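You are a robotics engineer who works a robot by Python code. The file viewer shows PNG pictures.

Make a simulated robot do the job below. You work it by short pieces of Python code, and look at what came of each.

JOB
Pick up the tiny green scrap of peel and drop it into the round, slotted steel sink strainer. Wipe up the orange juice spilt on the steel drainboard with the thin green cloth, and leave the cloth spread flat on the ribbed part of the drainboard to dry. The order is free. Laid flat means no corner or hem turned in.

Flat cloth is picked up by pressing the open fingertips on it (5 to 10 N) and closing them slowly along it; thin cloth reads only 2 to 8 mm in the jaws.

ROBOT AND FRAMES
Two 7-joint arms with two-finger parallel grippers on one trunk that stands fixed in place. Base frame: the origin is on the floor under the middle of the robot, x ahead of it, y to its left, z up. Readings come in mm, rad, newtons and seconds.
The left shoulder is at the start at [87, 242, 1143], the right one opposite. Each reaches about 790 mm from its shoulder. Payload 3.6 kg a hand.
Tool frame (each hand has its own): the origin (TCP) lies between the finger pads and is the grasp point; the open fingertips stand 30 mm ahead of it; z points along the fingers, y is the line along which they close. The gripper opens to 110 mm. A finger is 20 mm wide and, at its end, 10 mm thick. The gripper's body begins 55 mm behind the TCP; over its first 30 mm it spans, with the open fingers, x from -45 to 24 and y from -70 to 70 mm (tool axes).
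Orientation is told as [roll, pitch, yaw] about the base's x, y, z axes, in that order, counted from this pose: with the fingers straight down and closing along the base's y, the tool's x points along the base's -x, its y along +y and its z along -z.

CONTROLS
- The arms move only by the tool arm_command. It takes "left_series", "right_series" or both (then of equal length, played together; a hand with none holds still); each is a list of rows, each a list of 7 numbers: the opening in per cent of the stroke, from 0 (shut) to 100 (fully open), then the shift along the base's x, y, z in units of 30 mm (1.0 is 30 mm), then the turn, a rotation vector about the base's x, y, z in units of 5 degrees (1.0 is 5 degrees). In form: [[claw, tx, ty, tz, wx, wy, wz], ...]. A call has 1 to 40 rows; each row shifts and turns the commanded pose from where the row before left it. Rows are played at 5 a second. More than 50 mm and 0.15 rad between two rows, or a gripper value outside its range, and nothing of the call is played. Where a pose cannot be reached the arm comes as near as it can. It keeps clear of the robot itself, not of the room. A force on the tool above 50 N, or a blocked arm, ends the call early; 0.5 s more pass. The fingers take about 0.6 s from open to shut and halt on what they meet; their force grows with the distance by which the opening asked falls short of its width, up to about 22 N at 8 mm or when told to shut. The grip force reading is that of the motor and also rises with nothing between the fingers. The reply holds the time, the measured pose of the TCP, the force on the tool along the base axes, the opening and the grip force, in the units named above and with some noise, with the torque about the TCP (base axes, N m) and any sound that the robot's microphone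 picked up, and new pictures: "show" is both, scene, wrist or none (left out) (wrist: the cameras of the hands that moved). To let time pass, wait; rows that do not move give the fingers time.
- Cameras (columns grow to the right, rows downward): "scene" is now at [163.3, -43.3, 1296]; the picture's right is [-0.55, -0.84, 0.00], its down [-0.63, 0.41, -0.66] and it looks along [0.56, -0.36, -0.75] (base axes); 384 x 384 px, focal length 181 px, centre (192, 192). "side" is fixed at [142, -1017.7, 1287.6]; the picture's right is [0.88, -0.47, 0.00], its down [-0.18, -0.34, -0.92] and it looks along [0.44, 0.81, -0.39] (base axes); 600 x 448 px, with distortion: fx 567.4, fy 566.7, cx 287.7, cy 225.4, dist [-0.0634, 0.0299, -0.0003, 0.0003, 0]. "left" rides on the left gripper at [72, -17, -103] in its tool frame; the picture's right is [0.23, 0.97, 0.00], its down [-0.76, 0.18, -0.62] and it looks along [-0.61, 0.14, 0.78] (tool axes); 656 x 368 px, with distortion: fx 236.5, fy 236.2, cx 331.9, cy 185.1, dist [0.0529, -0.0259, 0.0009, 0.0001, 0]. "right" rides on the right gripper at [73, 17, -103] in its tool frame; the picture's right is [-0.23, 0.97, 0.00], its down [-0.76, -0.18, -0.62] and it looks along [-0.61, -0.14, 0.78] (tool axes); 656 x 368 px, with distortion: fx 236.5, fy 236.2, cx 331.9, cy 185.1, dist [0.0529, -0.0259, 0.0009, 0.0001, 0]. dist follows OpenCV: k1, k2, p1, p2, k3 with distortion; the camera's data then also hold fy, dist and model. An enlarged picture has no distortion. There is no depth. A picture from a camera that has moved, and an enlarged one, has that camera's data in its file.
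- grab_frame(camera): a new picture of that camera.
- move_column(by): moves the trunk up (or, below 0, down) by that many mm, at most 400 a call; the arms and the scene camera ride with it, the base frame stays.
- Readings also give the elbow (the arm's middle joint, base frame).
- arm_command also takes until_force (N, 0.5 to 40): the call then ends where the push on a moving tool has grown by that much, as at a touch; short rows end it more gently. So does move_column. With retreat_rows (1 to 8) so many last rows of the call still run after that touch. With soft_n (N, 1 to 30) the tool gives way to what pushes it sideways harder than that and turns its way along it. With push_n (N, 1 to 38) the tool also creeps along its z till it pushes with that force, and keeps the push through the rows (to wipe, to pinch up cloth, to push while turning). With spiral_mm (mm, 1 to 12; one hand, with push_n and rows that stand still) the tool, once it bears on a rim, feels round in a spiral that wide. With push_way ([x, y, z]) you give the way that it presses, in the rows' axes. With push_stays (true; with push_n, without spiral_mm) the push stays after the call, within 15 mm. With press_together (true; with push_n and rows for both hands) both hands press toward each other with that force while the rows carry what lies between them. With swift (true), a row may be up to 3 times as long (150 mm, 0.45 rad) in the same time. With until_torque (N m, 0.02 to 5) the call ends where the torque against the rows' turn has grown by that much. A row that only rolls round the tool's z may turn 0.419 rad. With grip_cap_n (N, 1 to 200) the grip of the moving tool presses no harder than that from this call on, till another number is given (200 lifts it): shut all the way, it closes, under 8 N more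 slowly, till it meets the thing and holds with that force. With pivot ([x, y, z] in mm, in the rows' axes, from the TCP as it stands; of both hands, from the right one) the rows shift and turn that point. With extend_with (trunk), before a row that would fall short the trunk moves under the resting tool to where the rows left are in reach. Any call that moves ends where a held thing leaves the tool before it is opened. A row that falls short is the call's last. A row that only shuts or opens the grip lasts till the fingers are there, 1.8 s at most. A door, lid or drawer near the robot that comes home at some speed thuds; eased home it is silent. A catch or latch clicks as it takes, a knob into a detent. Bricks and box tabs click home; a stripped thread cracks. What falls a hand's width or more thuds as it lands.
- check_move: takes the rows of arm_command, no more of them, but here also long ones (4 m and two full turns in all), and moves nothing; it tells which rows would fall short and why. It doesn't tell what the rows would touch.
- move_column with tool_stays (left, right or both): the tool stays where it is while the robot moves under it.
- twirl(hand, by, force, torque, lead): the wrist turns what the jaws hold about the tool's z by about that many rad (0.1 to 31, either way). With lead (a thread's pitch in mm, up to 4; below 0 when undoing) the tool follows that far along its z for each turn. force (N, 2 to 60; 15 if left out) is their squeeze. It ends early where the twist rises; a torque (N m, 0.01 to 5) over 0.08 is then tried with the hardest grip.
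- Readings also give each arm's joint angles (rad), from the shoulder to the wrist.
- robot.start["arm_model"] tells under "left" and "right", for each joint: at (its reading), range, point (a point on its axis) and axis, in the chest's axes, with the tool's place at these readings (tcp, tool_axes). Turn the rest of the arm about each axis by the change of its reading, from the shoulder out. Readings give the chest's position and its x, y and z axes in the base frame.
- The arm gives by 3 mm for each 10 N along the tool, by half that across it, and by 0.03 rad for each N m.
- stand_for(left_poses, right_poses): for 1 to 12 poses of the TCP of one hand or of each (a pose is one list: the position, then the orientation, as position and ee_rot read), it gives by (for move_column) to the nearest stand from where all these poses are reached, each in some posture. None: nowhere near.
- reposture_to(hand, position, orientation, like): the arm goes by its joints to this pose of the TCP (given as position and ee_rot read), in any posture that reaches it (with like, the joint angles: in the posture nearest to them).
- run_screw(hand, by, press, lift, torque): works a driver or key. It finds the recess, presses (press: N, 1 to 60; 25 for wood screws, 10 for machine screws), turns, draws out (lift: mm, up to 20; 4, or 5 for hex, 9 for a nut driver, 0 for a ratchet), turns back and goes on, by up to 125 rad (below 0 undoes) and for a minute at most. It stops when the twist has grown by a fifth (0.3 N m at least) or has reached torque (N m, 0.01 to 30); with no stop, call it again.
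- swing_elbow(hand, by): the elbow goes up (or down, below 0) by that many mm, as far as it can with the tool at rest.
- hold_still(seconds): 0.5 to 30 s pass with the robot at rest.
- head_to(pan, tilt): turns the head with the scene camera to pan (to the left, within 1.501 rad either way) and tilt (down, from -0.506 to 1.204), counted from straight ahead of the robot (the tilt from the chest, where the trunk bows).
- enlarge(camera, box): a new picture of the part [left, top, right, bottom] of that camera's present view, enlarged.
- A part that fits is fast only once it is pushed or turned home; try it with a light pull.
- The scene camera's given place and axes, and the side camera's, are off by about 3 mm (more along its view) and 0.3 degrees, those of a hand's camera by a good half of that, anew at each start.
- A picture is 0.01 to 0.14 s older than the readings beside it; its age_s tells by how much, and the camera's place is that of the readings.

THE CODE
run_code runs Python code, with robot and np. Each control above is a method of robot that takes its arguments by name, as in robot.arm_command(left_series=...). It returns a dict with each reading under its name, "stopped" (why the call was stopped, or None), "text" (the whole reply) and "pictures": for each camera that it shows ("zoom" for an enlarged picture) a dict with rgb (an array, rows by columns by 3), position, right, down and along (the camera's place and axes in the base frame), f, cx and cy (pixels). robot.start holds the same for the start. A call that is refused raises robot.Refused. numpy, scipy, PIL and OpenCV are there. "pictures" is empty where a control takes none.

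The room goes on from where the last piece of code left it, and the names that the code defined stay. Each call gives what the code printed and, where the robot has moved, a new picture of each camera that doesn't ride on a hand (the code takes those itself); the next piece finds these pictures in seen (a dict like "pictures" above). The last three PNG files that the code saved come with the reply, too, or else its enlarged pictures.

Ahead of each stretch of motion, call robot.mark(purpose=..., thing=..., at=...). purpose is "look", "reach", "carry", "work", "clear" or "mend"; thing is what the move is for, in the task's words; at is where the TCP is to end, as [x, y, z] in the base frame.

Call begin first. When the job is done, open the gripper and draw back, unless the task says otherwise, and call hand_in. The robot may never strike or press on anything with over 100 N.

Request:
begin()

```text
The code runs in /workdir/runs/start0.
clock: 0.0
left_position: [531.7, 354.8, 1086.7]
left_ee_rot: [0.0, -0.001, 0.0]
left_ft_force: [0.1, 0.2, -0.1]
left_torque: [-0.02, -0.03, -0.06]
left_finger_gap: 110.1
left_grasp_force: 0.1
left_joint angles: [1.738, -0.41, 1.1, 1.504, 0.422, 2.758, 0.862]
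left_elbow: [380.9, 142.0, 1147.0]
right_position: [264.8, -357.6, 1119.3]
right_ee_rot: [-0.004, -0.004, 0.002]
right_ft_force: [-0.1, 0.5, -0.4]
right_torque: [0.01, -0.04, -0.02]
right_finger_gap: 110.2
right_grasp_force: 0.0
right_joint angles: [0.752, 2.302, -0.173, 2.412, 2.861, -1.716, 1.028]
right_elbow: [0.2, -474.7, 1330.1]
trunk travel left (down, up): [-259.0, 504.0]
chest position: [68.1, -0.8, 1146.6]
chest axes: [[0.9824, -0.0002, -0.1869], [0.0002, 1.0, 0.0001], [0.1869, -0.0001, 0.9824]]
head pan, tilt: [-0.578, 0.845]
at 0 s; pictures: scene, side
```

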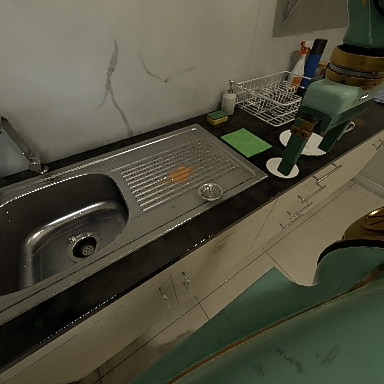

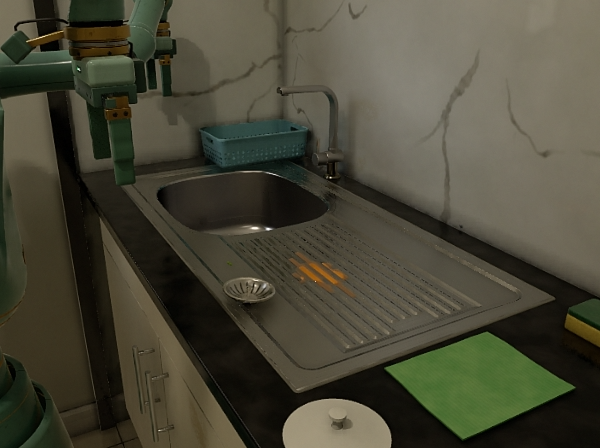

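```python
from PIL import Image
print(robot.start.keys())
for k,v in robot.start['pictures'].items():
    print(k,{a:b for a,b in v.items() if a!='rgb'})
print(robot.start['arm_model'])
def save(p,name,s=1):
    im=Image.fromarray(p['rgb'])
    if s!=1: im=im.resize((int(im.width*s),int(im.height*s)),Image.LANCZOS)
    im.save(name)
Z={}
Z['a']=robot.enlarge(camera='side',box=[190,210,390,360])['pictures']['zoom']
Z['b']=robot.enlarge(camera='scene',box=[110,110,280,280])['pictures']['zoom']
Z['c']=robot.enlarge(camera='side',box=[360,280,600,448])['pictures']['zoom']
for k in Z:
    save(Z[k],k+'.png'); print(k,Z[k]['rgb'].shape,{a:b for a,b in Z[k].items() if a!='rgb'})
```

```text
dict_keys(['stopped', 'text', 'clock', 'left_position', 'left_ee_rot', 'left_ft_force', 'left_torque', 'left_finger_gap', 'left_grasp_force', 'left_joint angles', 'left_elbow', 'right_position', 'right_ee_rot', 'right_ft_force', 'right_torque', 'right_finger_gap', 'right_grasp_force', 'right_joint angles', 'right_elbow', 'trunk travel left (down, up)', 'chest position', 'chest axes', 'head pan, tilt', 'pictures', 'arm_model'])
scene {'position': array([ 163.3,  -43.3, 1296. ]), 'right': array([-5.457e-01, -8.380e-01,  2.000e-04]), 'down': array([-0.6266,  0.4079, -0.6641]), 'along': array([ 0.5564, -0.3625, -0.7477]), 'f': 181.1, 'cx': 192.0, 'cy': 192.0, 'age_s': 0.056}
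right {'position': array([ 192.1, -341.1, 1222.6]), 'right': array([ 0.2253,  0.9743, -0.0028]), 'down': array([ 0.7593, -0.1737,  0.6271]), 'along': array([ 0.6105, -0.1434, -0.7789]), 'f': 236.5, 'cx': 331.9, 'cy': 185.1, 'fy': 236.2, 'dist': array([ 0.0529, -0.0259,  0.0009,  0.0001,  0.    ]), 'model': 'radial', 'age_s': 0.022}
left {'position': array([ 459.6,  339.4, 1188.7]), 'right': array([-0.2266,  0.974 , -0.0011]), 'down': array([0.7617, 0.178 , 0.623 ]), 'along': array([ 0.607 ,  0.1403, -0.7822]), 'f': 236.5, 'cx': 331.9, 'cy': 185.1, 'fy': 236.2, 'dist': array([ 0.0529, -0.0259,  0.0009,  0.0001,  0.    ]), 'model': 'radial', 'age_s': 0.036}
side {'position': array([  142. , -1017.7,  1287.6]), 'right': array([ 0.8801, -0.4748,  0.    ]), 'down': array([-0.1833, -0.3398, -0.9225]), 'along': array([ 0.438 ,  0.8118, -0.3861]), 'f': 567.4, 'cx': 287.7, 'cy': 225.4, 'fy': 566.7, 'dist': array([-0.0634,  0.0299, -0.0003,  0.0003,  0.    ]), 'model': 'radial', 'age_s': 0.041}
{'left': {'at': [1.73905, -0.40998, 1.09921, 1.50517, 0.42272, 2.75814, 0.86254], 'range': [[-1.15192, 2.96706], [-0.40143, 2.56563], [-2.56563, 2.56563], [0.03491, 2.51327], [-2.86234, 2.86234], [-2.86234, 2.86234], [-3.00197, 3.00197]], 'point': [[19.4, 173.8, 0.2], [19.4, 241.8, 0.2], [104.0, 204.5, 14.6], [309.5, 141.3, 63.0], [365.9, 200.9, 114.1], [431.0, 355.4, 215.3], [441.3, 355.4, 161.2]], 'axis': [[0.0, -1.0, 0.0001], [-0.168, 0.0001, 0.9858], [-0.9041, 0.3985, -0.1541], [-0.3281, -0.4165, 0.8479], [-0.3325, -0.7892, -0.5164], [-0.7395, -0.5633, 0.3685], [-0.1869, 0.0001, 0.9824]], 'slides': [False, False, False, False, False, False, False], 'tcp': [466.5, 355.4, 28.6], 'tool_axes': [[-0.9824, -0.0001, -0.1869], [-0.0001, 1.0, -0.0002], [0.1869, -0.0001, -0.9824]]}, 'right': {'at':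 [0.75276, 2.30174, -0.17226, 2.41152, 2.8599, -1.71601, 1.02817], 'range': [[-1.15192, 2.96706], [-0.40143, 2.56563], [-2.56563, 2.56563], [0.03491, 2.51327], [-2.86234, 2.86234], [-2.86234, 2.86234], [-3.00197, 3.00197]], 'point': [[19.4, -173.6, 0.2], [19.4, -241.6, 0.2], [-23.3, -311.3, 45.8], [-99.5, -477.2, 169.1], [-10.0, -450.1, 193.4], [161.9, -356.4, 198.2], [172.4, -356.6, 144.2]], 'axis': [[0.0, -1.0, 0.0001], [-0.7295, -0.0001, -0.684], [-0.4566, -0.7445, 0.4871], [-0.3766, 0.6577, 0.6523], [0.8778, 0.4784, 0.0244], [0.8236, -0.4478, -0.3481], [0.1906, -0.0034, -0.9817]], 'slides': [False, False, False, False, False, False, False], 'tcp': [198.1, -357.0, 11.7], 'tool_axes': [[-0.9817, -0.0014, -0.1906], [-0.0007, 1.0, -0.0036], [0.1906, -0.0034, -0.9817]]}}
a (447, 600, 3) {'position': array([  142. , -1017.7,  1287.6]), 'right': array([ 0.8801, -0.4748,  0.    ]), 'down': array([-0.1833, -0.3398, -0.9225]), 'along': array([ 0.438 ,  0.8118, -0.3861]), 'f': 1679.4, 'cx': 293.0, 'cy': 45.5, 'age_s': 0.041}
b (384, 384, 3) {'position': array([ 163.3,  -43.3, 1296. ]), 'right': array([-5.457e-01, -8.380e-01,  2.000e-04]), 'down': array([-0.6266,  0.4079, -0.6641]), 'along': array([ 0.5564, -0.3625, -0.7477]), 'f': 409.0, 'cx': 185.2, 'cy': 185.2, 'age_s': 0.056}
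c (447, 600, 3) {'position': array([  142. , -1017.7,  1287.6]), 'right': array([ 0.8801, -0.4748,  0.    ]), 'down': array([-0.1833, -0.3398, -0.9225]), 'along': array([ 0.438 ,  0.8118, -0.3861]), 'f': 1376.4, 'cx': -175.7, 'cy': -120.0, 'age_s': 0.041}
at 0 s; pictures: a.png, b.png, c.png
```

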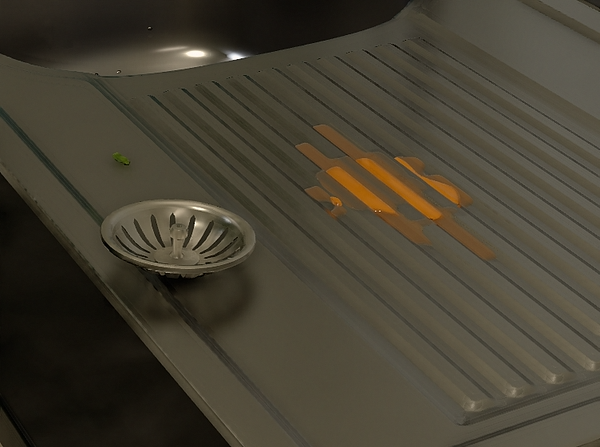

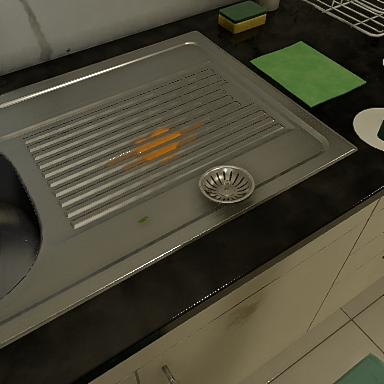

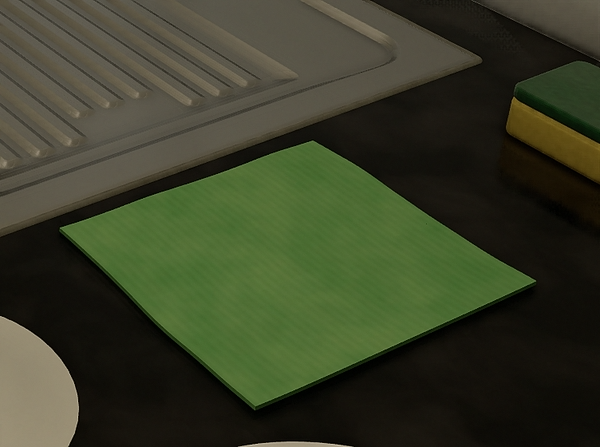

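```python
import cv2
def ray(p,u,v):
    if 'dist' in p:
        K=np.array([[p['f'],0,p['cx']],[0,p['fy'],p['cy']],[0,0,1]])
        x,y=cv2.undistortPointsIter(np.array([[[u,v]]],float),K,np.array(p['dist']),None,None,(3,50,1e-8))[0,0]
    else:
        x=(u-p['cx'])/p['f'];y=(v-p['cy'])/p['f']
    d=x*np.array(p['right'])+y*np.array(p['down'])+np.array(p['along'])
    return np.array(p['position'],float),d/np.linalg.norm(d)
def onz(p,u,v,z):
    o,d=ray(p,u,v);return o+d*(z-o[2])/d[2]
def tri(*obs):
    A=np.zeros((3,3));b=np.zeros(3);R=[ray(*o) for o in obs]
    for o,d in R:
        M=np.eye(3)-np.outer(d,d);A+=M;b+=M@o
    x=np.linalg.solve(A,b)
    return x.round(1),[round(float(np.linalg.norm(np.cross(x-o,d))),1) for o,d in R]
def proj(p,X):
    X=np.atleast_2d(np.array(X,float))-p['position']
    c=np.stack([X@p['right'],X@p['down'],X@p['along']],1)
    if 'dist' in p:
        K=np.array([[p['f'],0,p['cx']],[0,p['fy'],p['cy']],[0,0,1]])
        return cv2.projectPoints(c,np.zeros(3),np.zeros(3),K,np.array(p['dist']))[0][:,0]
    return c[:,:2]/c[:,2:]*p['f']+[p['cx'],p['cy']]
def zoom(cam,box,name=None,s=1):
    p=robot.enlarge(camera=cam,box=[int(b) for b in box])['pictures']['zoom']
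    if name: save(p,name+'.png',s)
    return p
print('scrap',tri((Z['a'],121,159),(Z['b'],143.5,220)))
print('strainer knob',tri((Z['a'],178,229),(Z['b'],227,181)))
for a,b in [((60,229),(251,61)),((313,141),(301,41)),((536,281),(366,81)),((254,406),(311,106))]:
    print('cloth',tri((Z['c'],*a),(Z['b'],*b)))
print('corner far',tri((Z['c'],482,60),(Z['b'],196,30.5)))
Z['d']=zoom('scene',[150,165,235,230],'d',2)
Z['e']=zoom('side',[205,245,305,320],'e')
save(robot.start['pictures']['right'],'f.png',1.5)
```

```text
scrap (array([ 478.5, -180.5,  840. ]), [1.3, 1.3])
strainer knob (array([ 458.3, -308.1,  860.9]), [2.3, 2.3])
cloth (array([ 607.5, -508.9,  848.4]), [61.8, 61.8])
cloth (array([ 641. , -615.3,  899.2]), [2.2, 2.2])
cloth (array([ 591.2, -738.3,  864.4]), [58.2, 58.2])
cloth (array([ 597.6, -640.4,  766.4]), [1.5, 1.5])
corner far (array([ 880.5, -539.4,  839.1]), [0.1, 0.1])
at 0 s; pictures: d.png, e.png, f.png
```

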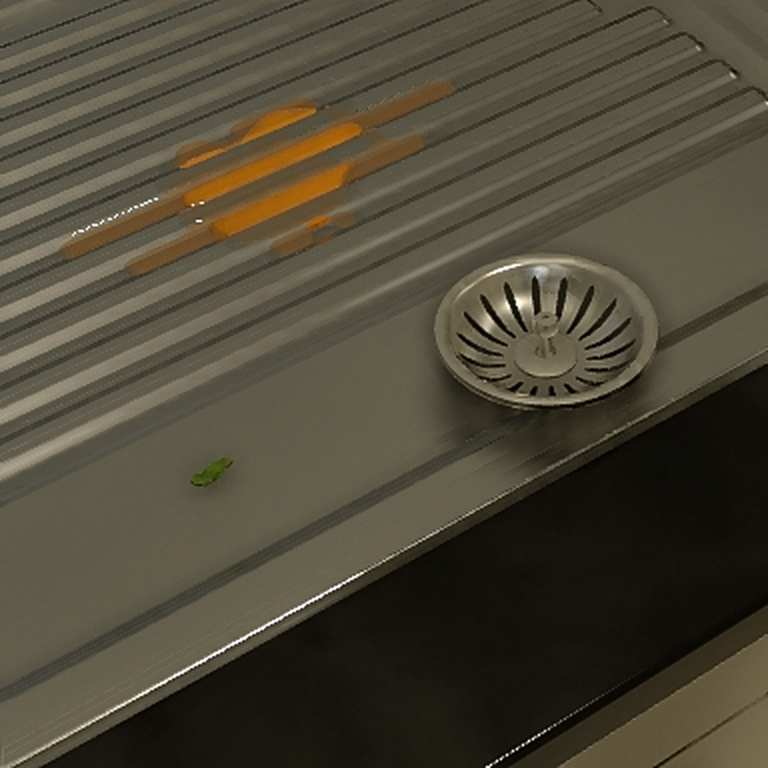

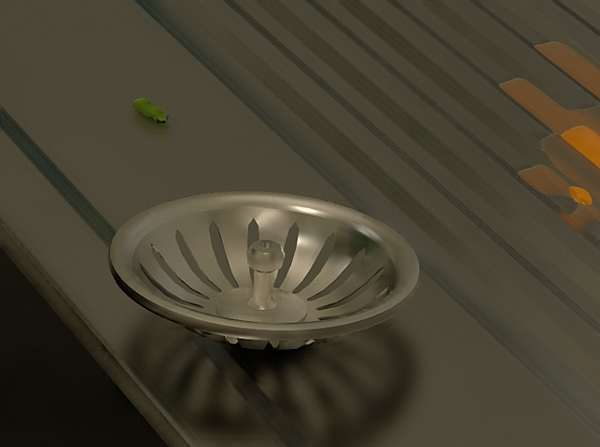

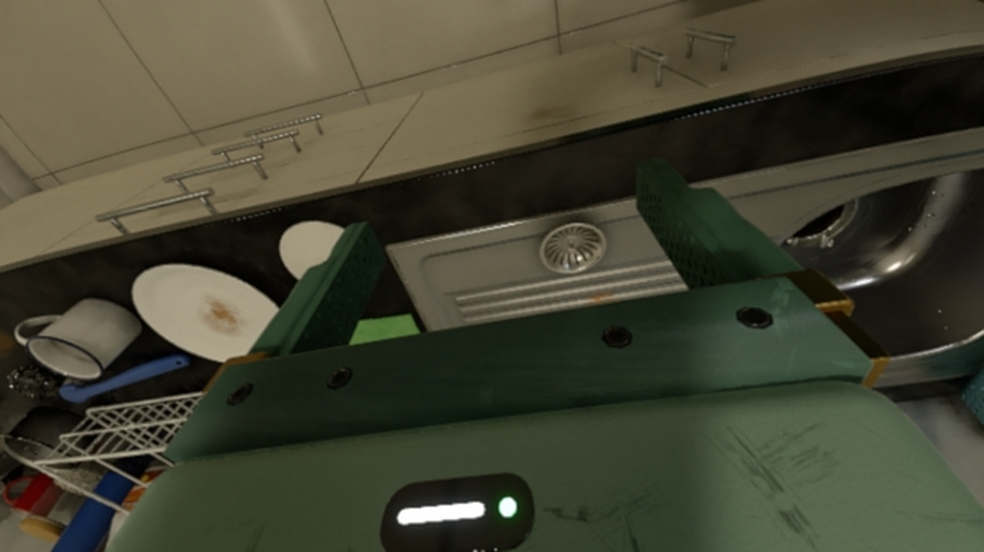

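```python
for a,b in [((60,229),(311,106)),((313,141),(251,61)),((536,281),(301,41)),((254,406),(366,81))]:
    print('cloth',tri((Z['c'],*a),(Z['b'],*b)))
print('scrap',tri((Z['e'],151,110),(Z['d'],106,236)))
print('knob',tri((Z['e'],265,245),(Z['d'],546/2,317/2)))
for u,v in [(192,484),(232,460)]: print(onz(Z['d'],u/2,v/2,840))
for u,v in [(134,100),(168,121)]: print(onz(Z['e'],u,v,840))
def ortho(ps,xr,yr,z,s=1.5,name=None,grid=50,gain=1.0,pts=None):
    # image up = +x, image right = -y
    if not isinstance(ps,list): ps=[ps]
    xs=np.arange(xr[1],xr[0],-1/s);ys=np.arange(yr[1],yr[0],-1/s)
    X,Y=np.meshgrid(xs,ys,indexing='ij')
    P=np.stack([X.ravel(),Y.ravel(),np.full(X.size,z)],1)
    out=np.zeros(X.shape+(3,),np.uint8)
    for p in ps:
        uv=proj(p,P).reshape(X.shape+(2,)).astype(np.float32)
        im=cv2.remap(p['rgb'],uv[...,0],uv[...,1],cv2.INTER_CUBIC)
        h,w=p['rgb'].shape[:2]
        Q=P-p['position'];dep=Q@p['along']
        m=(uv[...,0]>=0)&(uv[...,0]<w-1)&(uv[...,1]>=0)&(uv[...,1]<h-1)&(dep/np.linalg.norm(Q,axis=1)>0.5).reshape(X.shape)
        out[m]=im[m]
    out=np.clip(out*float(gain),0,255).astype(np.uint8)
    raw=out.copy()
    if grid:
        ov=out.copy()
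        for x in range(int(np.ceil(xr[0]/grid)*grid),int(xr[1]),grid):
            r=int((xr[1]-x)*s);cv2.line(ov,(0,r),(out.shape[1],r),(0,255,255),1);cv2.putText(out,str(x),(2,r-2),0,0.4,(255,255,0),1);cv2.putText(ov,str(x),(2,r-2),0,0.4,(255,255,0),1)
        for y in range(int(np.ceil(yr[0]/grid)*grid),int(yr[1]),grid):
            c=int((yr[1]-y)*s);cv2.line(ov,(c,0),(c,out.shape[0]),(0,255,255),1);cv2.putText(out,str(y),(c+2,12),0,0.4,(255,255,0),1);cv2.putText(ov,str(y),(c+2,12),0,0.4,(255,255,0),1)
        out=cv2.addWeighted(out,0.75,ov,0.25,0)
    if pts is not None:
        for q in pts: cv2.circle(out,(int((yr[1]-q[1])*s),int((xr[1]-q[0])*s)),3,(255,0,0),-1)
    if name: Image.fromarray(out).save(name+'.png')
    return raw
def survey(cam):
    if cam=='scene':
        boxes=[[90,100,310,320]]+[[x,y,x+70,y+70] for x in (100,160,220) for y in (115,175)]
    else:
        boxes=[[130,130,600,448]]+[[x,y,x+160,y+120] for x in (170,305,440) for y in (200,270,328)]
    return [zoom(cam,b) for b in boxes]
S0=survey('scene');D0=survey('side')
ortho(S0,(350,920),(-800,0),839,1.5,'a',gain=1.5)
ortho(D0,(350,920),(-800,0),839,1.5,'b',gain=1.5)
save(robot.start['pictures']['left'],'f.png',1.5)
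```

```text
cloth (array([ 534. , -553.8,  842.6]), [2.1, 2.1])
cloth (array([ 709.8, -558.7,  842.8]), [0.2, 0.2])
cloth (array([ 713.2, -699.9,  842.4]), [0.2, 0.2])
cloth (array([ 531.6, -695.7,  843.5]), [2.4, 2.4])
scrap (array([ 478.8, -180.5,  840.3]), [1.4, 1.4])
knob (array([ 458.5, -307.6,  862. ]), [1.8, 1.8])
[ 480.07227061 -172.58394509  840.        ]
[ 481.56867621 -189.27573688  840.        ]
[ 475.41617972 -172.82320107  840.        ]
[ 478.85091572 -190.47715913  840.        ]
at 0 s; pictures: a.png, b.png, f.png
```

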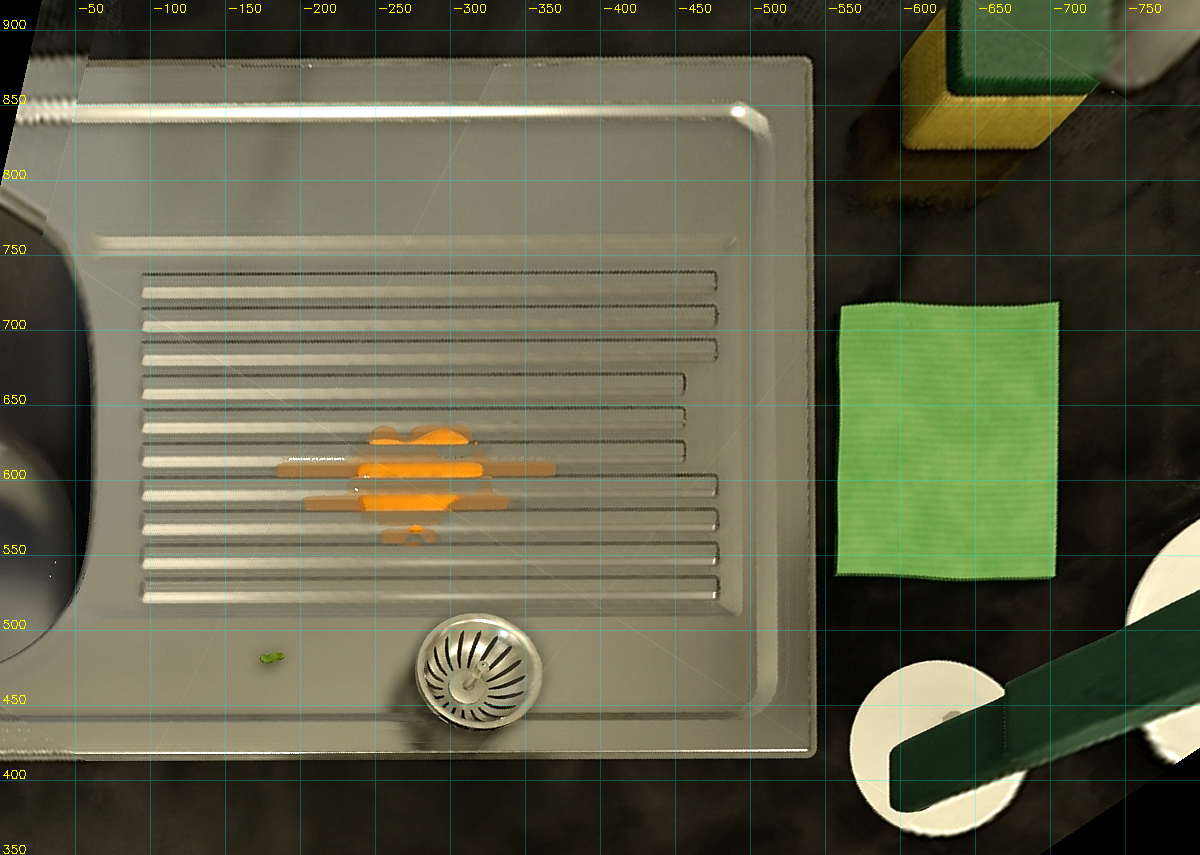

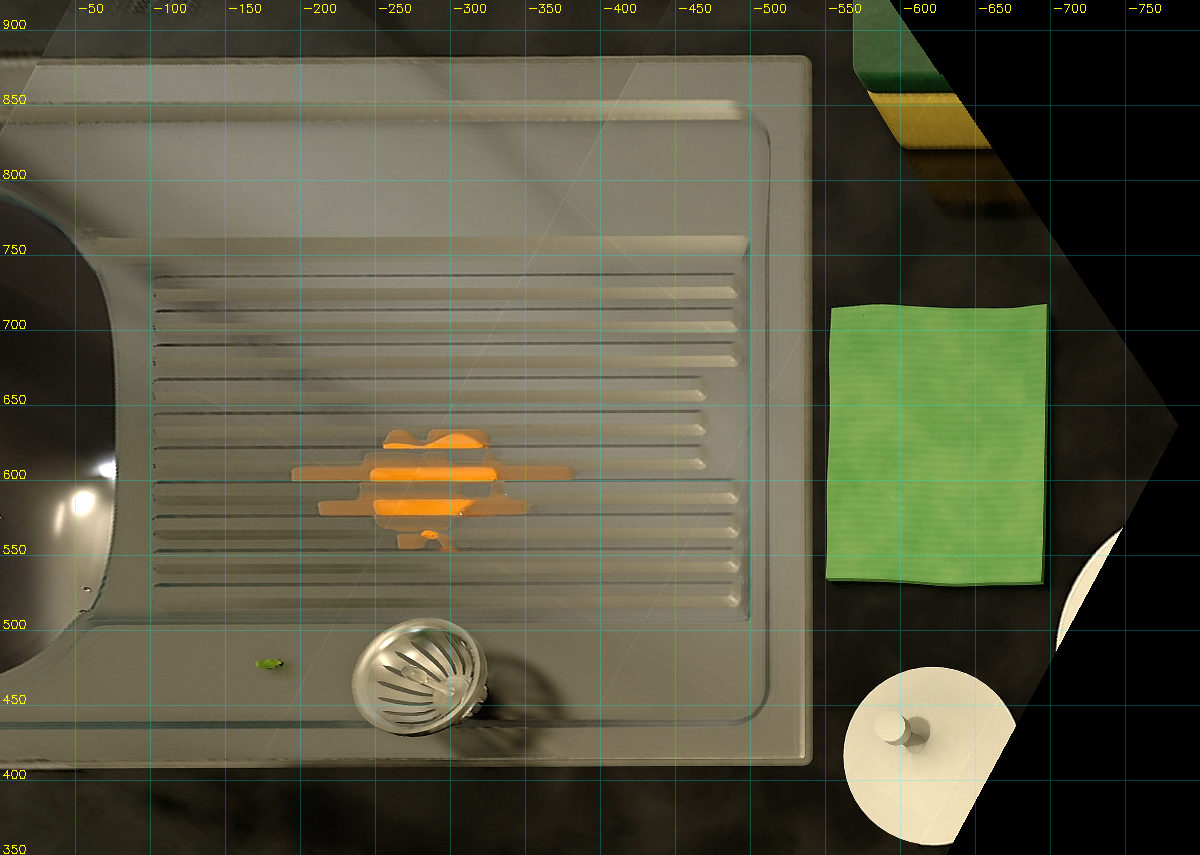

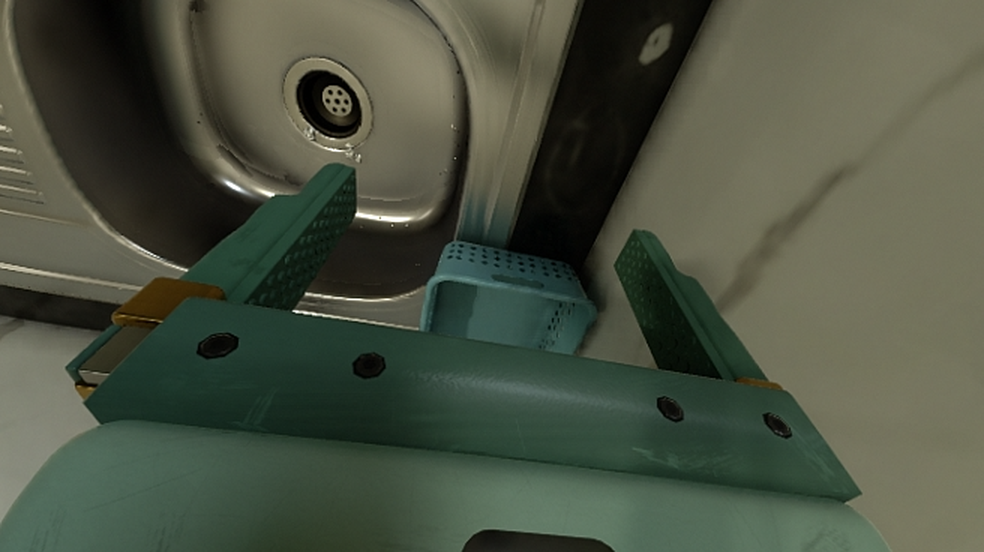

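```python
from scipy.spatial.transform import Rotation as Rot, Slerp
from scipy.interpolate import PchipInterpolator
last=robot.start
def st(r=None):
    r=r or last
    return np.array(r['right_position'],float),Rot.from_euler('xyz',r['right_ee_rot']),r['right_finger_gap']
def show(r):
    print('t',r['clock'],'pos',r['right_position'],'rot',r['right_ee_rot'],'F',r['right_ft_force'],'T',r['right_torque'],'gap',r['right_finger_gap'],'gf',r['right_grasp_force'],'stop',r['stopped'])
def plan(wps,start=None,g0=None):
    # wps: list of (nrows,pos,euler_deg or None,gap_mm or None); smooth through the waypoints
    p,R,g=start or st()
    if g0 is not None: g=g0
    T=[0];V=[np.r_[p,np.degrees(R.as_euler('xyz')),g]]
    for n,q,e,gg in wps:
        T.append(T[-1]+n);V.append(np.r_[q,V[-1][3:6] if e is None else e,V[-1][6] if gg is None else gg])
    f=PchipInterpolator([-1]+T+[T[-1]+1],np.array([V[0]]+V+[V[-1]]),axis=0)
    A=f(np.arange(T[-1]+1));rows=[]
    for a,b in zip(A[:-1],A[1:]):
        w=(Rot.from_euler('xyz',b[3:6],degrees=True)*Rot.from_euler('xyz',a[3:6],degrees=True).inv()).as_rotvec(degrees=True)/5
        rows.append([float(np.clip(b[6]/1.1,0,100))]+[float(x) for x in (b[:3]-a[:3])/30]+[float(x) for x in w])
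    return rows
def go(rows,**k):
    global last
    last=robot.arm_command(right_series=rows,**k);show(last);return last
for yaw in (90,-90):
    rows=plan([(17,[479,-181,915],[0,0,yaw],30)])
    print(yaw,robot.check_move(right_series=rows)['text'])
for yaw in (0,np.pi/2):
    print(robot.stand_for(right_poses=[[622,-590,870,0,0,yaw],[622,-150,865,0,0,yaw],[700,-150,865,0,0,yaw]])['text'])
p1=zoom('side',[370,325,470,400],'a');p2=zoom('side',[250,335,350,410],'b');p3=zoom('scene',[158,191,190,223],'c',2)
```

```text
90 every row is in reach
-90 every row is in reach
by: None
by: None
at 0 s; pictures: scene, side, a.png, b.png, c.png
```

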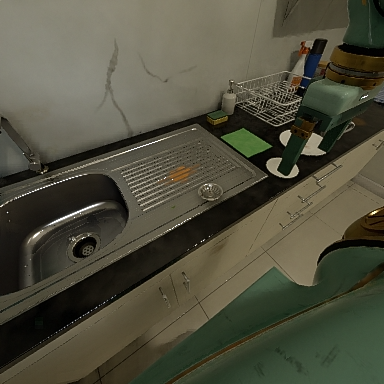

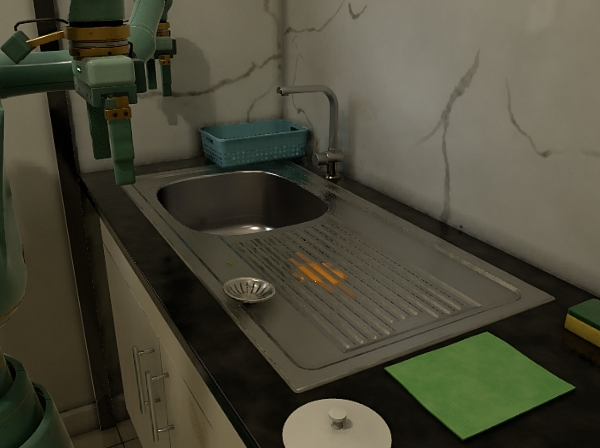

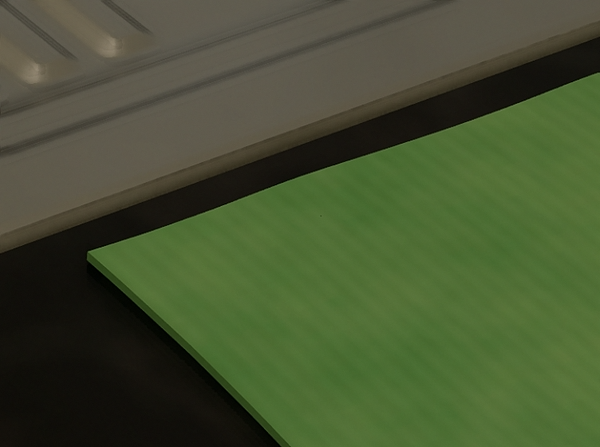

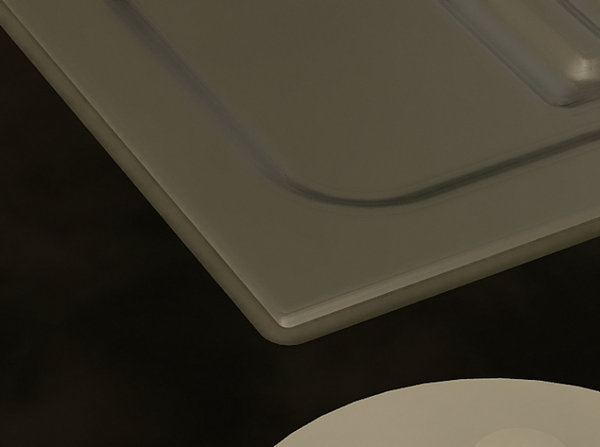

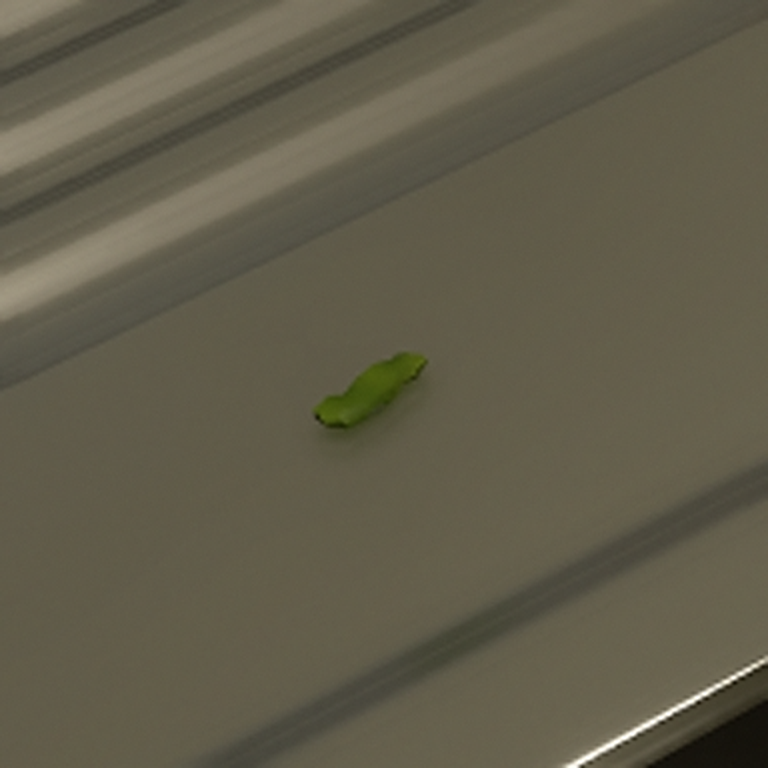

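```python
for P in [[479,-181,868],[622,-590,870],[622,-630,870],[622,-670,870],[560,-630,870],[622,-150,865],[622,-280,865],[650,-280,865],[680,-280,865],[700,-280,865]]:
    print(P,[robot.stand_for(right_poses=[P+[0,pit,yaw]])['by'] for pit,yaw in ((0,0),(0,np.pi/2),(0,-np.pi/2),(-0.3,0))])
```

```text
[479, -181, 868] [0.0, 0.0, 0.0, 0.0]
[622, -590, 870] [None, None, None, -200.0]
[622, -630, 870] [None, None, None, -200.0]
[622, -670, 870] [None, None, None, None]
[560, -630, 870] [-200.0, -200.0, -200.0, -200.0]
[622, -150, 865] [-200.0, -200.0, -200.0, -100.0]
[622, -280, 865] [-200.0, -200.0, -200.0, -100.0]
[650, -280, 865] [-200.0, -200.0, -200.0, -100.0]
[680, -280, 865] [-200.0, -200.0, -200.0, -200.0]
[700, -280, 865] [-200.0, -200.0, -200.0, -200.0]
at 0 s; pictures: scene, side
```

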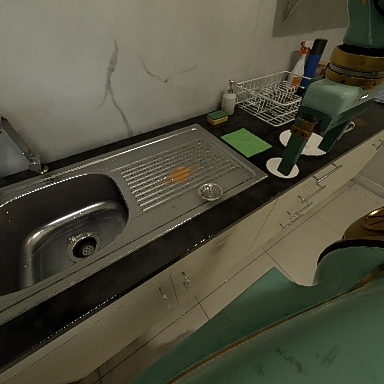

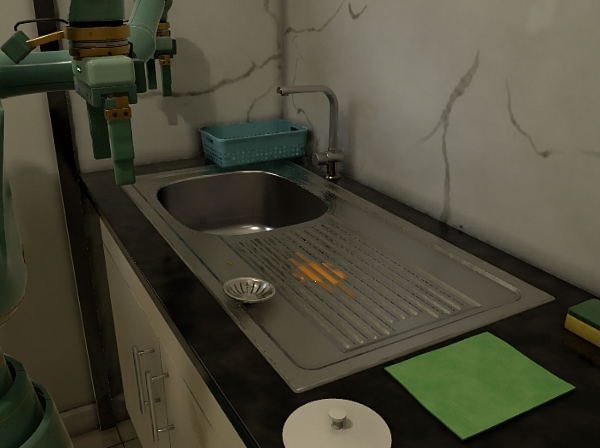

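```python
def maxx(y,z,e,lo=450,hi=850,cond=lambda b:b is not None):
    for i in range(6):
        m=(lo+hi)/2
        b=robot.stand_for(right_poses=[[m,y,z]+list(e)])['by']
        if cond(b): lo=m
        else: hi=m
    return lo
for y in (-242,-580,-630,-680):
    print(y,maxx(y,870,(0,0,0)),maxx(y,870,(0,0,0),cond=lambda b:b is not None and b>=-100),maxx(y,870,(0,0,0),cond=lambda b:b==0), 'pitch10',maxx(y,870,(0,-0.175,0)))
rows=plan([(17,[622,-590,900],[0,0,0],60)])
print(robot.check_move(right_series=rows)['text'])
rows=plan([(17,[590,-590,870],[0,0,0],60)])
print(robot.check_move(right_series=rows)['text'])
```

```text
-242 731.25 612.5 562.5 pitch10 762.5
-580 618.75 475.0 450 pitch10 650.0
-630 575.0 450 450 pitch10 606.25
-680 518.75 450 450 pitch10 550.0
right hand would fall short: row 14, 15, 16, 17 (row 14: joint 1, 5 at its end (1 is at the shoulder); short by 11.0 mm and 0.0 rad; the last pose is in reach with the trunk moved by -150.0 mm; with extend_with the robot looks for a place from which the rows are in reach)
right hand would fall short: row 15, 16, 17 (row 15: joint 1, 5 at its end (1 is at the shoulder); short by 16.0 mm and 0.0 rad; the last pose is in reach with the trunk moved by -50.0 mm; with extend_with the robot looks for a place from which the rows are in reach)
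at 0 s; pictures: scene, side
```

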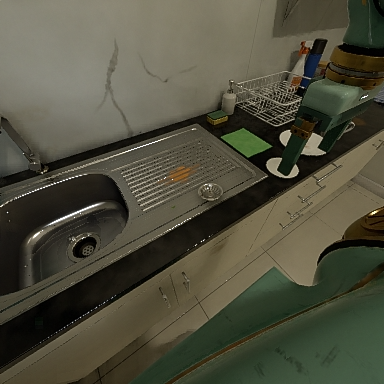

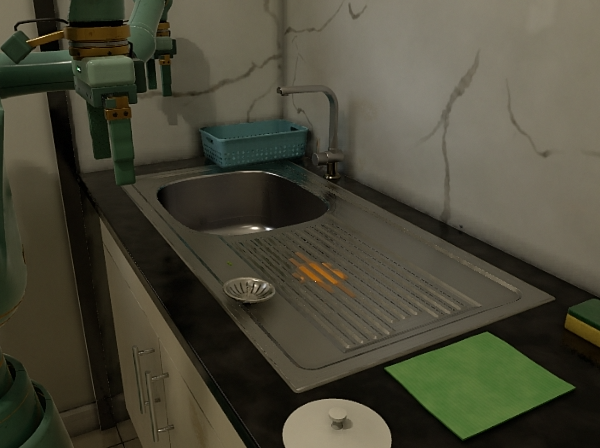

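```python
robot.mark(purpose='reach',thing='tiny green scrap of peel',at=[479,-181,868])
rows=plan([(18,[479,-181,900],[0,0,96],28)])
print(np.abs(np.array(rows)).max(0), robot.check_move(right_series=rows)['text'])
r=go(rows,show='wrist');print(r['text'])
W1=r['pictures']['right'];save(W1,'a.png',1.5)
uv=proj(W1,[479,-181,839])[0];print(uv)
W1z=zoom('right',[uv[0]-110,uv[1]-40,uv[0]+110,uv[1]+84],'b',1.5)
```

```text
[9.95155256e+01 5.92551440e-01 4.88536808e-01 6.06659808e-01
 2.37385916e-03 5.38329155e-03 1.59152185e+00] every row is in reach
t 4.1 pos [478.5, -177.3, 899.4] rot [-0.001, 0.001, 1.673] F [0.5, 0.1, -0.2] T [0.0, 0.01, -0.01] gap 28.1 gf 0.1 stop None
clock: 4.1
left_position: [532.6, 354.6, 1086.2]
left_ee_rot: [0.0, 0.001, 0.0]
left_ft_force: [-0.1, 0.6, 0.3]
left_torque: [-0.01, 0.01, -0.01]
left_finger_gap: 110.1
left_grasp_force: 0.0
left_joint angles: [1.737, -0.408, 1.1, 1.504, 0.424, 2.758, 0.862]
left_elbow: [382.7, 140.7, 1150.8]
right_position: [478.5, -177.3, 899.4]
right_ee_rot: [-0.001, 0.001, 1.673]
right_ft_force: [0.5, 0.1, -0.2]
right_torque: [0.0, 0.01, -0.01]
right_finger_gap: 28.1
right_grasp_force: 0.1
right_joint angles: [-0.983, 2.564, 0.871, 1.888, 2.112, -1.216, -0.202]
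right_elbow: [344.9, -392.8, 1233.5]
right joints allow a turn about the tool's z of: [3.142, -2.793]
trunk travel left (down, up): [-259.0, 504.0]
chest position: [67.9, -0.3, 1146.9]
chest axes: [[0.9825, 0.0, -0.1865], [0.0, 1.0, -0.0001], [0.1865, 0.0001, 0.9825]]
head pan, tilt: [-0.578, 0.845]
[328.805292   124.01510715]
at 4 s; pictures: scene, side, a.png, b.png
```

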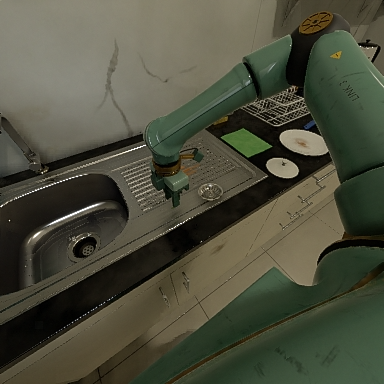

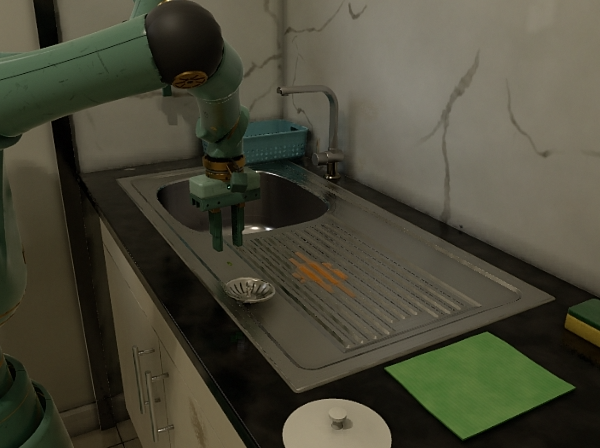

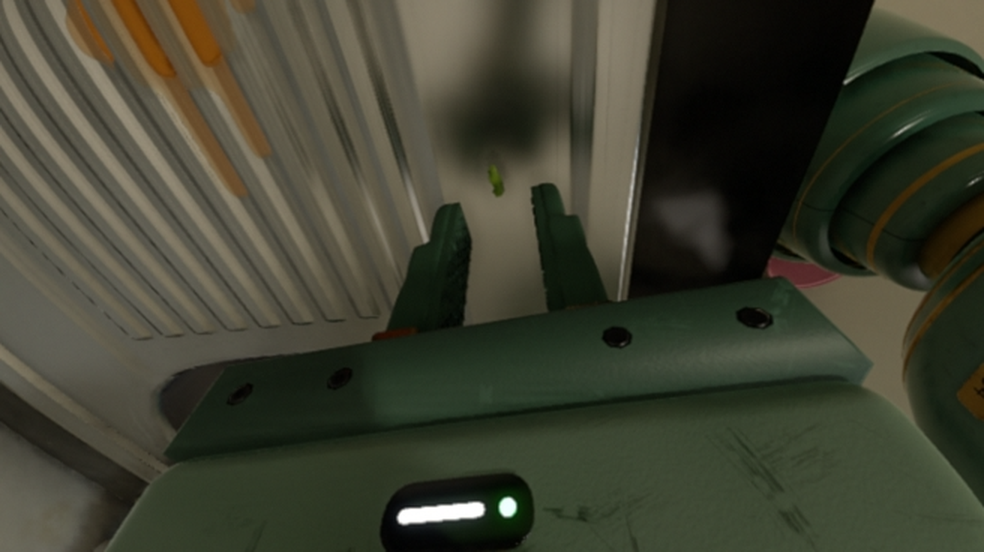

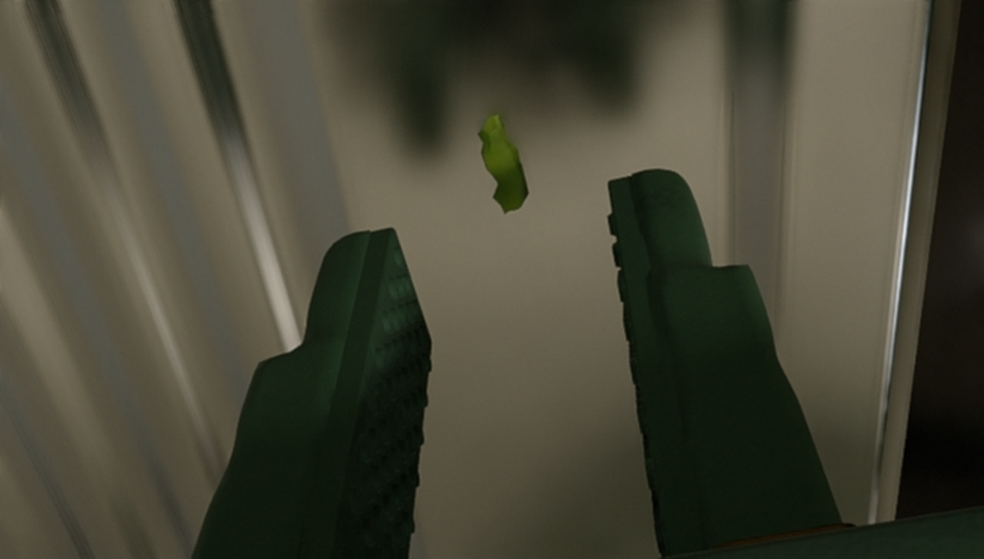

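```python
print(tri((W1z,503/1.5,165/1.5),(Z['e'],151,110),(p3,370/2,388/2)))
print(tri((W1z,503/1.5,165/1.5),(p3,370/2,388/2)),tri((W1z,503/1.5,165/1.5),(Z['e'],151,110)))
for z in (836,838,840):
    print(z,onz(W1z,494/1.5,114/1.5,z),onz(W1z,511/1.5,211/1.5,z))
# juice ends
print(tri((W1,242/1.5,195/1.5),(Z['d'],63/2,253/2),(Z['a'],318,125)))
print(tri((W1,264/1.5,155/1.5),(Z['d'],128/2,270/2),(Z['a'],300,144)))
for tgt in ([478,-182,866],[478,-182,862]):
    print(robot.check_move(right_series=plan([(8,tgt,[0,0,96],28)]))['text'])
```

```text
(array([ 478.3, -181.8,  840.3]), [2.0, 1.1, 2.6])
(array([ 479. , -182. ,  840.1]), [2.2, 2.2]) (array([ 476.8, -183.9,  841.2]), [0.5, 0.5])
836 [ 477.91037815 -190.58474801  836.        ] [ 477.31121788 -173.66873076  836.        ]
838 [ 477.78218691 -191.33298562  838.        ] [ 477.19019792 -174.61943416  838.        ]
840 [ 477.65399567 -192.08122323  840.        ] [ 477.06917796 -175.57013756  840.        ]
(array([ 608.7, -186.8,  834. ]), [2.7, 2.3, 0.8])
(array([ 586.5, -204.5,  833.8]), [2.7, 2.5, 0.8])
every row is in reach
every row is in reach
at 4 s; pictures: scene, side
```

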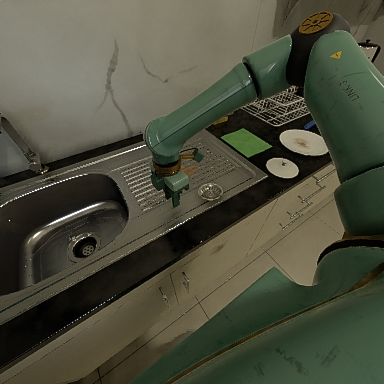

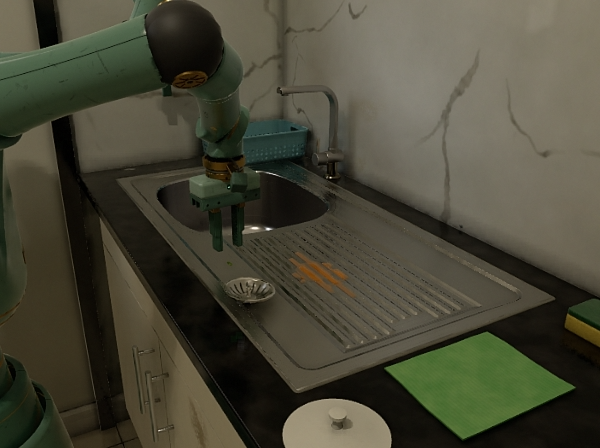

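```python
rows=plan([(5,[477.5,-181,873],[0,0,94],24),(9,[477.5,-181,863],None,24)])
r=go(rows,until_force=2.0,show='wrist');print(r['right_joint angles'])
uv=proj(r['pictures']['right'],[477.5,-183,839])[0]
W2z=zoom('right',[uv[0]-60,uv[1]-30,uv[0]+60,uv[1]+38],'b',1.5)
zoom('side',[190,230,290,305],'a');
```

```text
t 7.3 pos [479.4, -184.3, 867.6] rot [0.001, -0.002, 1.645] F [-0.1, 0.5, 0.4] T [-0.02, 0.01, 0.01] gap 25.2 gf 0.0 stop stopped in row 12 (right hand): the force on the tool changed by as much as was asked; the commanded pose now lies on the row's line, as far along as the tool got
[-1.066, 2.557, 0.867, 1.862, 2.025, -1.176, -0.176]
at 7 s; pictures: scene, side, b.png, a.png
```

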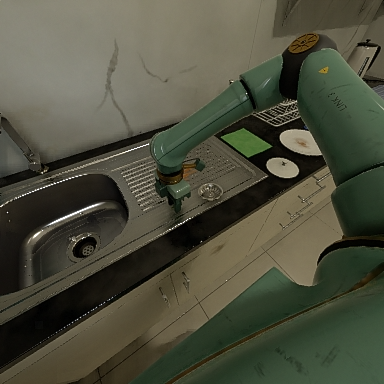

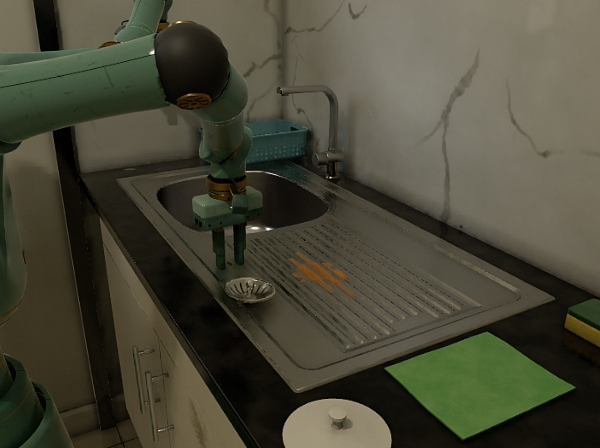

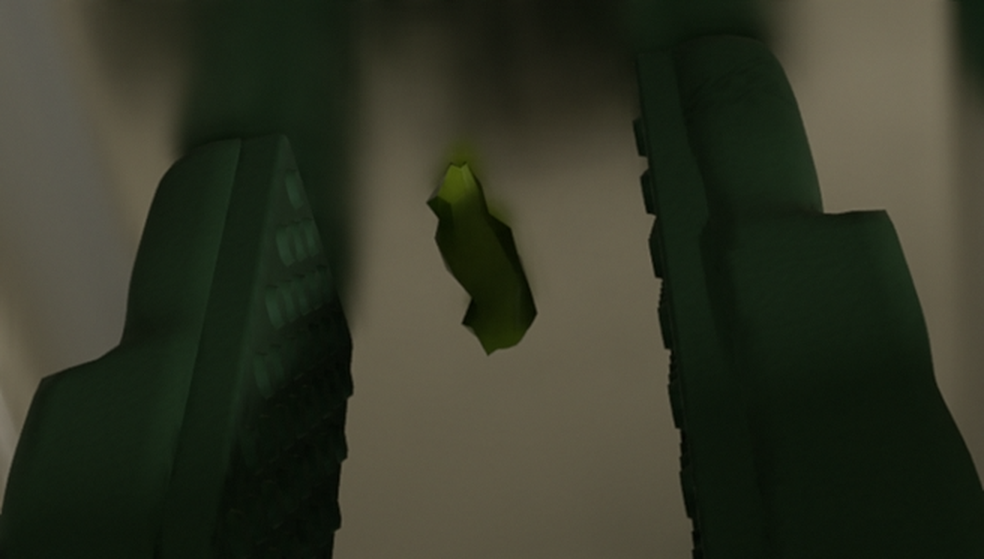

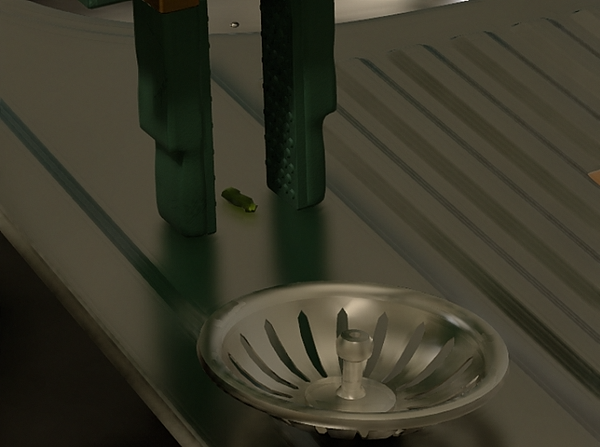

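```python
r=go([[0,0,0,0,0,0,0]]*2,grip_cap_n=6,show='wrist')
W2z=zoom('right',[uv[0]-60,uv[1]-30,uv[0]+60,uv[1]+38],'b',1.5)
zoom('side',[190,230,290,305],'a');
```

```text
t 9.2 pos [478.9, -184.6, 867.3] rot [0.005, 0.0, 1.642] F [-0.3, -0.1, 2.0] T [0.04, -0.03, 0.01] gap 5.3 gf 7.3 stop None
at 9 s; pictures: scene, side, b.png, a.png
```

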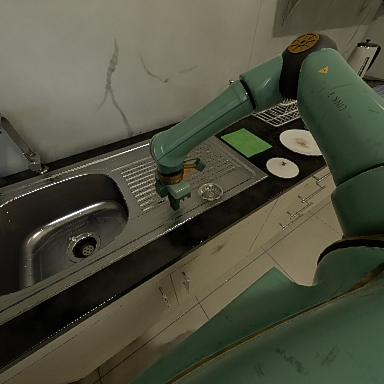

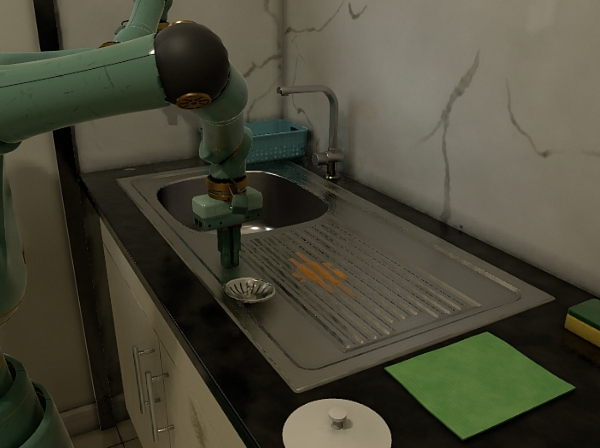

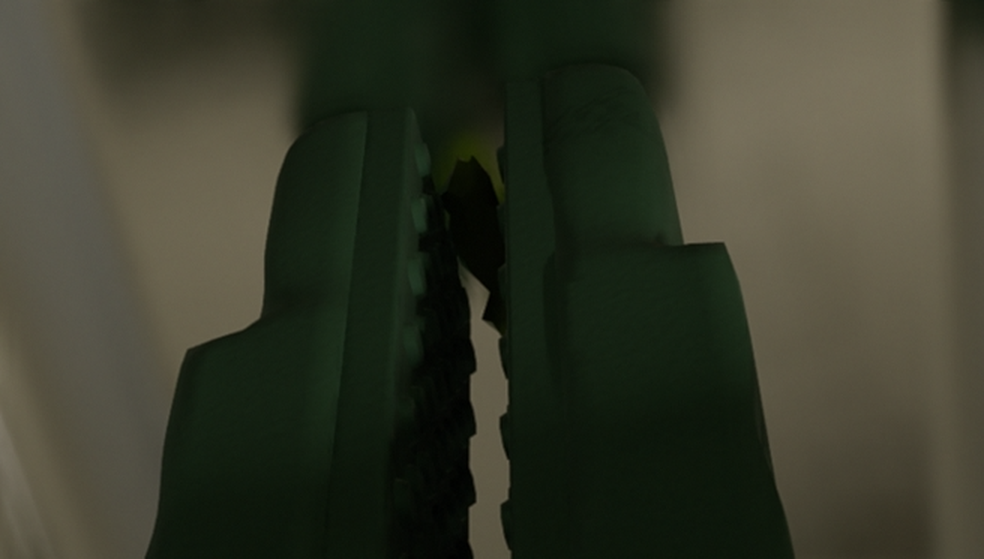

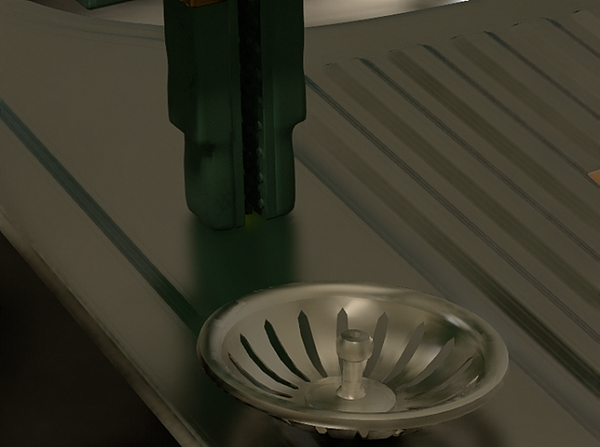

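```python
from scipy.optimize import least_squares
obs=[(Z['e'],110,255),(Z['e'],419,268),(Z['e'],250,192),(Z['e'],280,333),(Z['e'],150,208),(Z['e'],380,222),(Z['e'],170,312),(Z['e'],380,314)]+[(Z['d'],u/2,v/2) for u,v in [(435,327),(659,330),(545,255),(550,406),(470,277),(625,280),(470,382),(628,383)]]
def res(x):
    c=x[:3];n=np.array([x[3],x[4],1]);n/=np.linalg.norm(n);o_=[]
    for ob in obs:
        o,d=ray(*ob);t=(c-o)@n/(d@n);o_.append(np.linalg.norm(o+t*d-c)-x[5])
    return o_
s=least_squares(res,[458,-307,860,0,0,38]);print(s.x.round(2),np.round(s.fun,1))
top=max(s.x[2]+np.hypot(s.x[3],s.x[4])*s.x[5],863);print(top)
robot.mark(purpose='carry',thing='tiny green scrap of peel',at=[471,-309,898])
p=st()[0]
rows=plan([(5,[p[0],p[1]-10,906],None,0),(5,[473,-275,914],None,0),(5,[471,-309,max(898,top+34)],[0,0,90],0)],g0=0)
r=go(rows,show='wrist')
W3z=zoom('right',[uv[0]-130,uv[1]-80,uv[0]+130,uv[1]+66],'b',1.5)
zoom('side',[195,240,305,322],'a');
```

```text
[ 4.5821e+02 -3.0851e+02  8.5723e+02  1.0000e-01 -2.0000e-02  3.9760e+01] [ 2.3 -0.9 -1.3  0.6  1.2 -1.6  1.6 -0.8  1.5 -0.8  1.8 -1.5  1.  -0.3
 -0.7 -2.2]
863
t 13.2 pos [469.6, -306.6, 897.3] rot [0.0, 0.001, 1.575] F [0.1, 0.4, 0.2] T [-0.02, 0.0, 0.01] gap 5.3 gf 7.6 stop None
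at 13 s; pictures: scene, side, b.png, a.png
```

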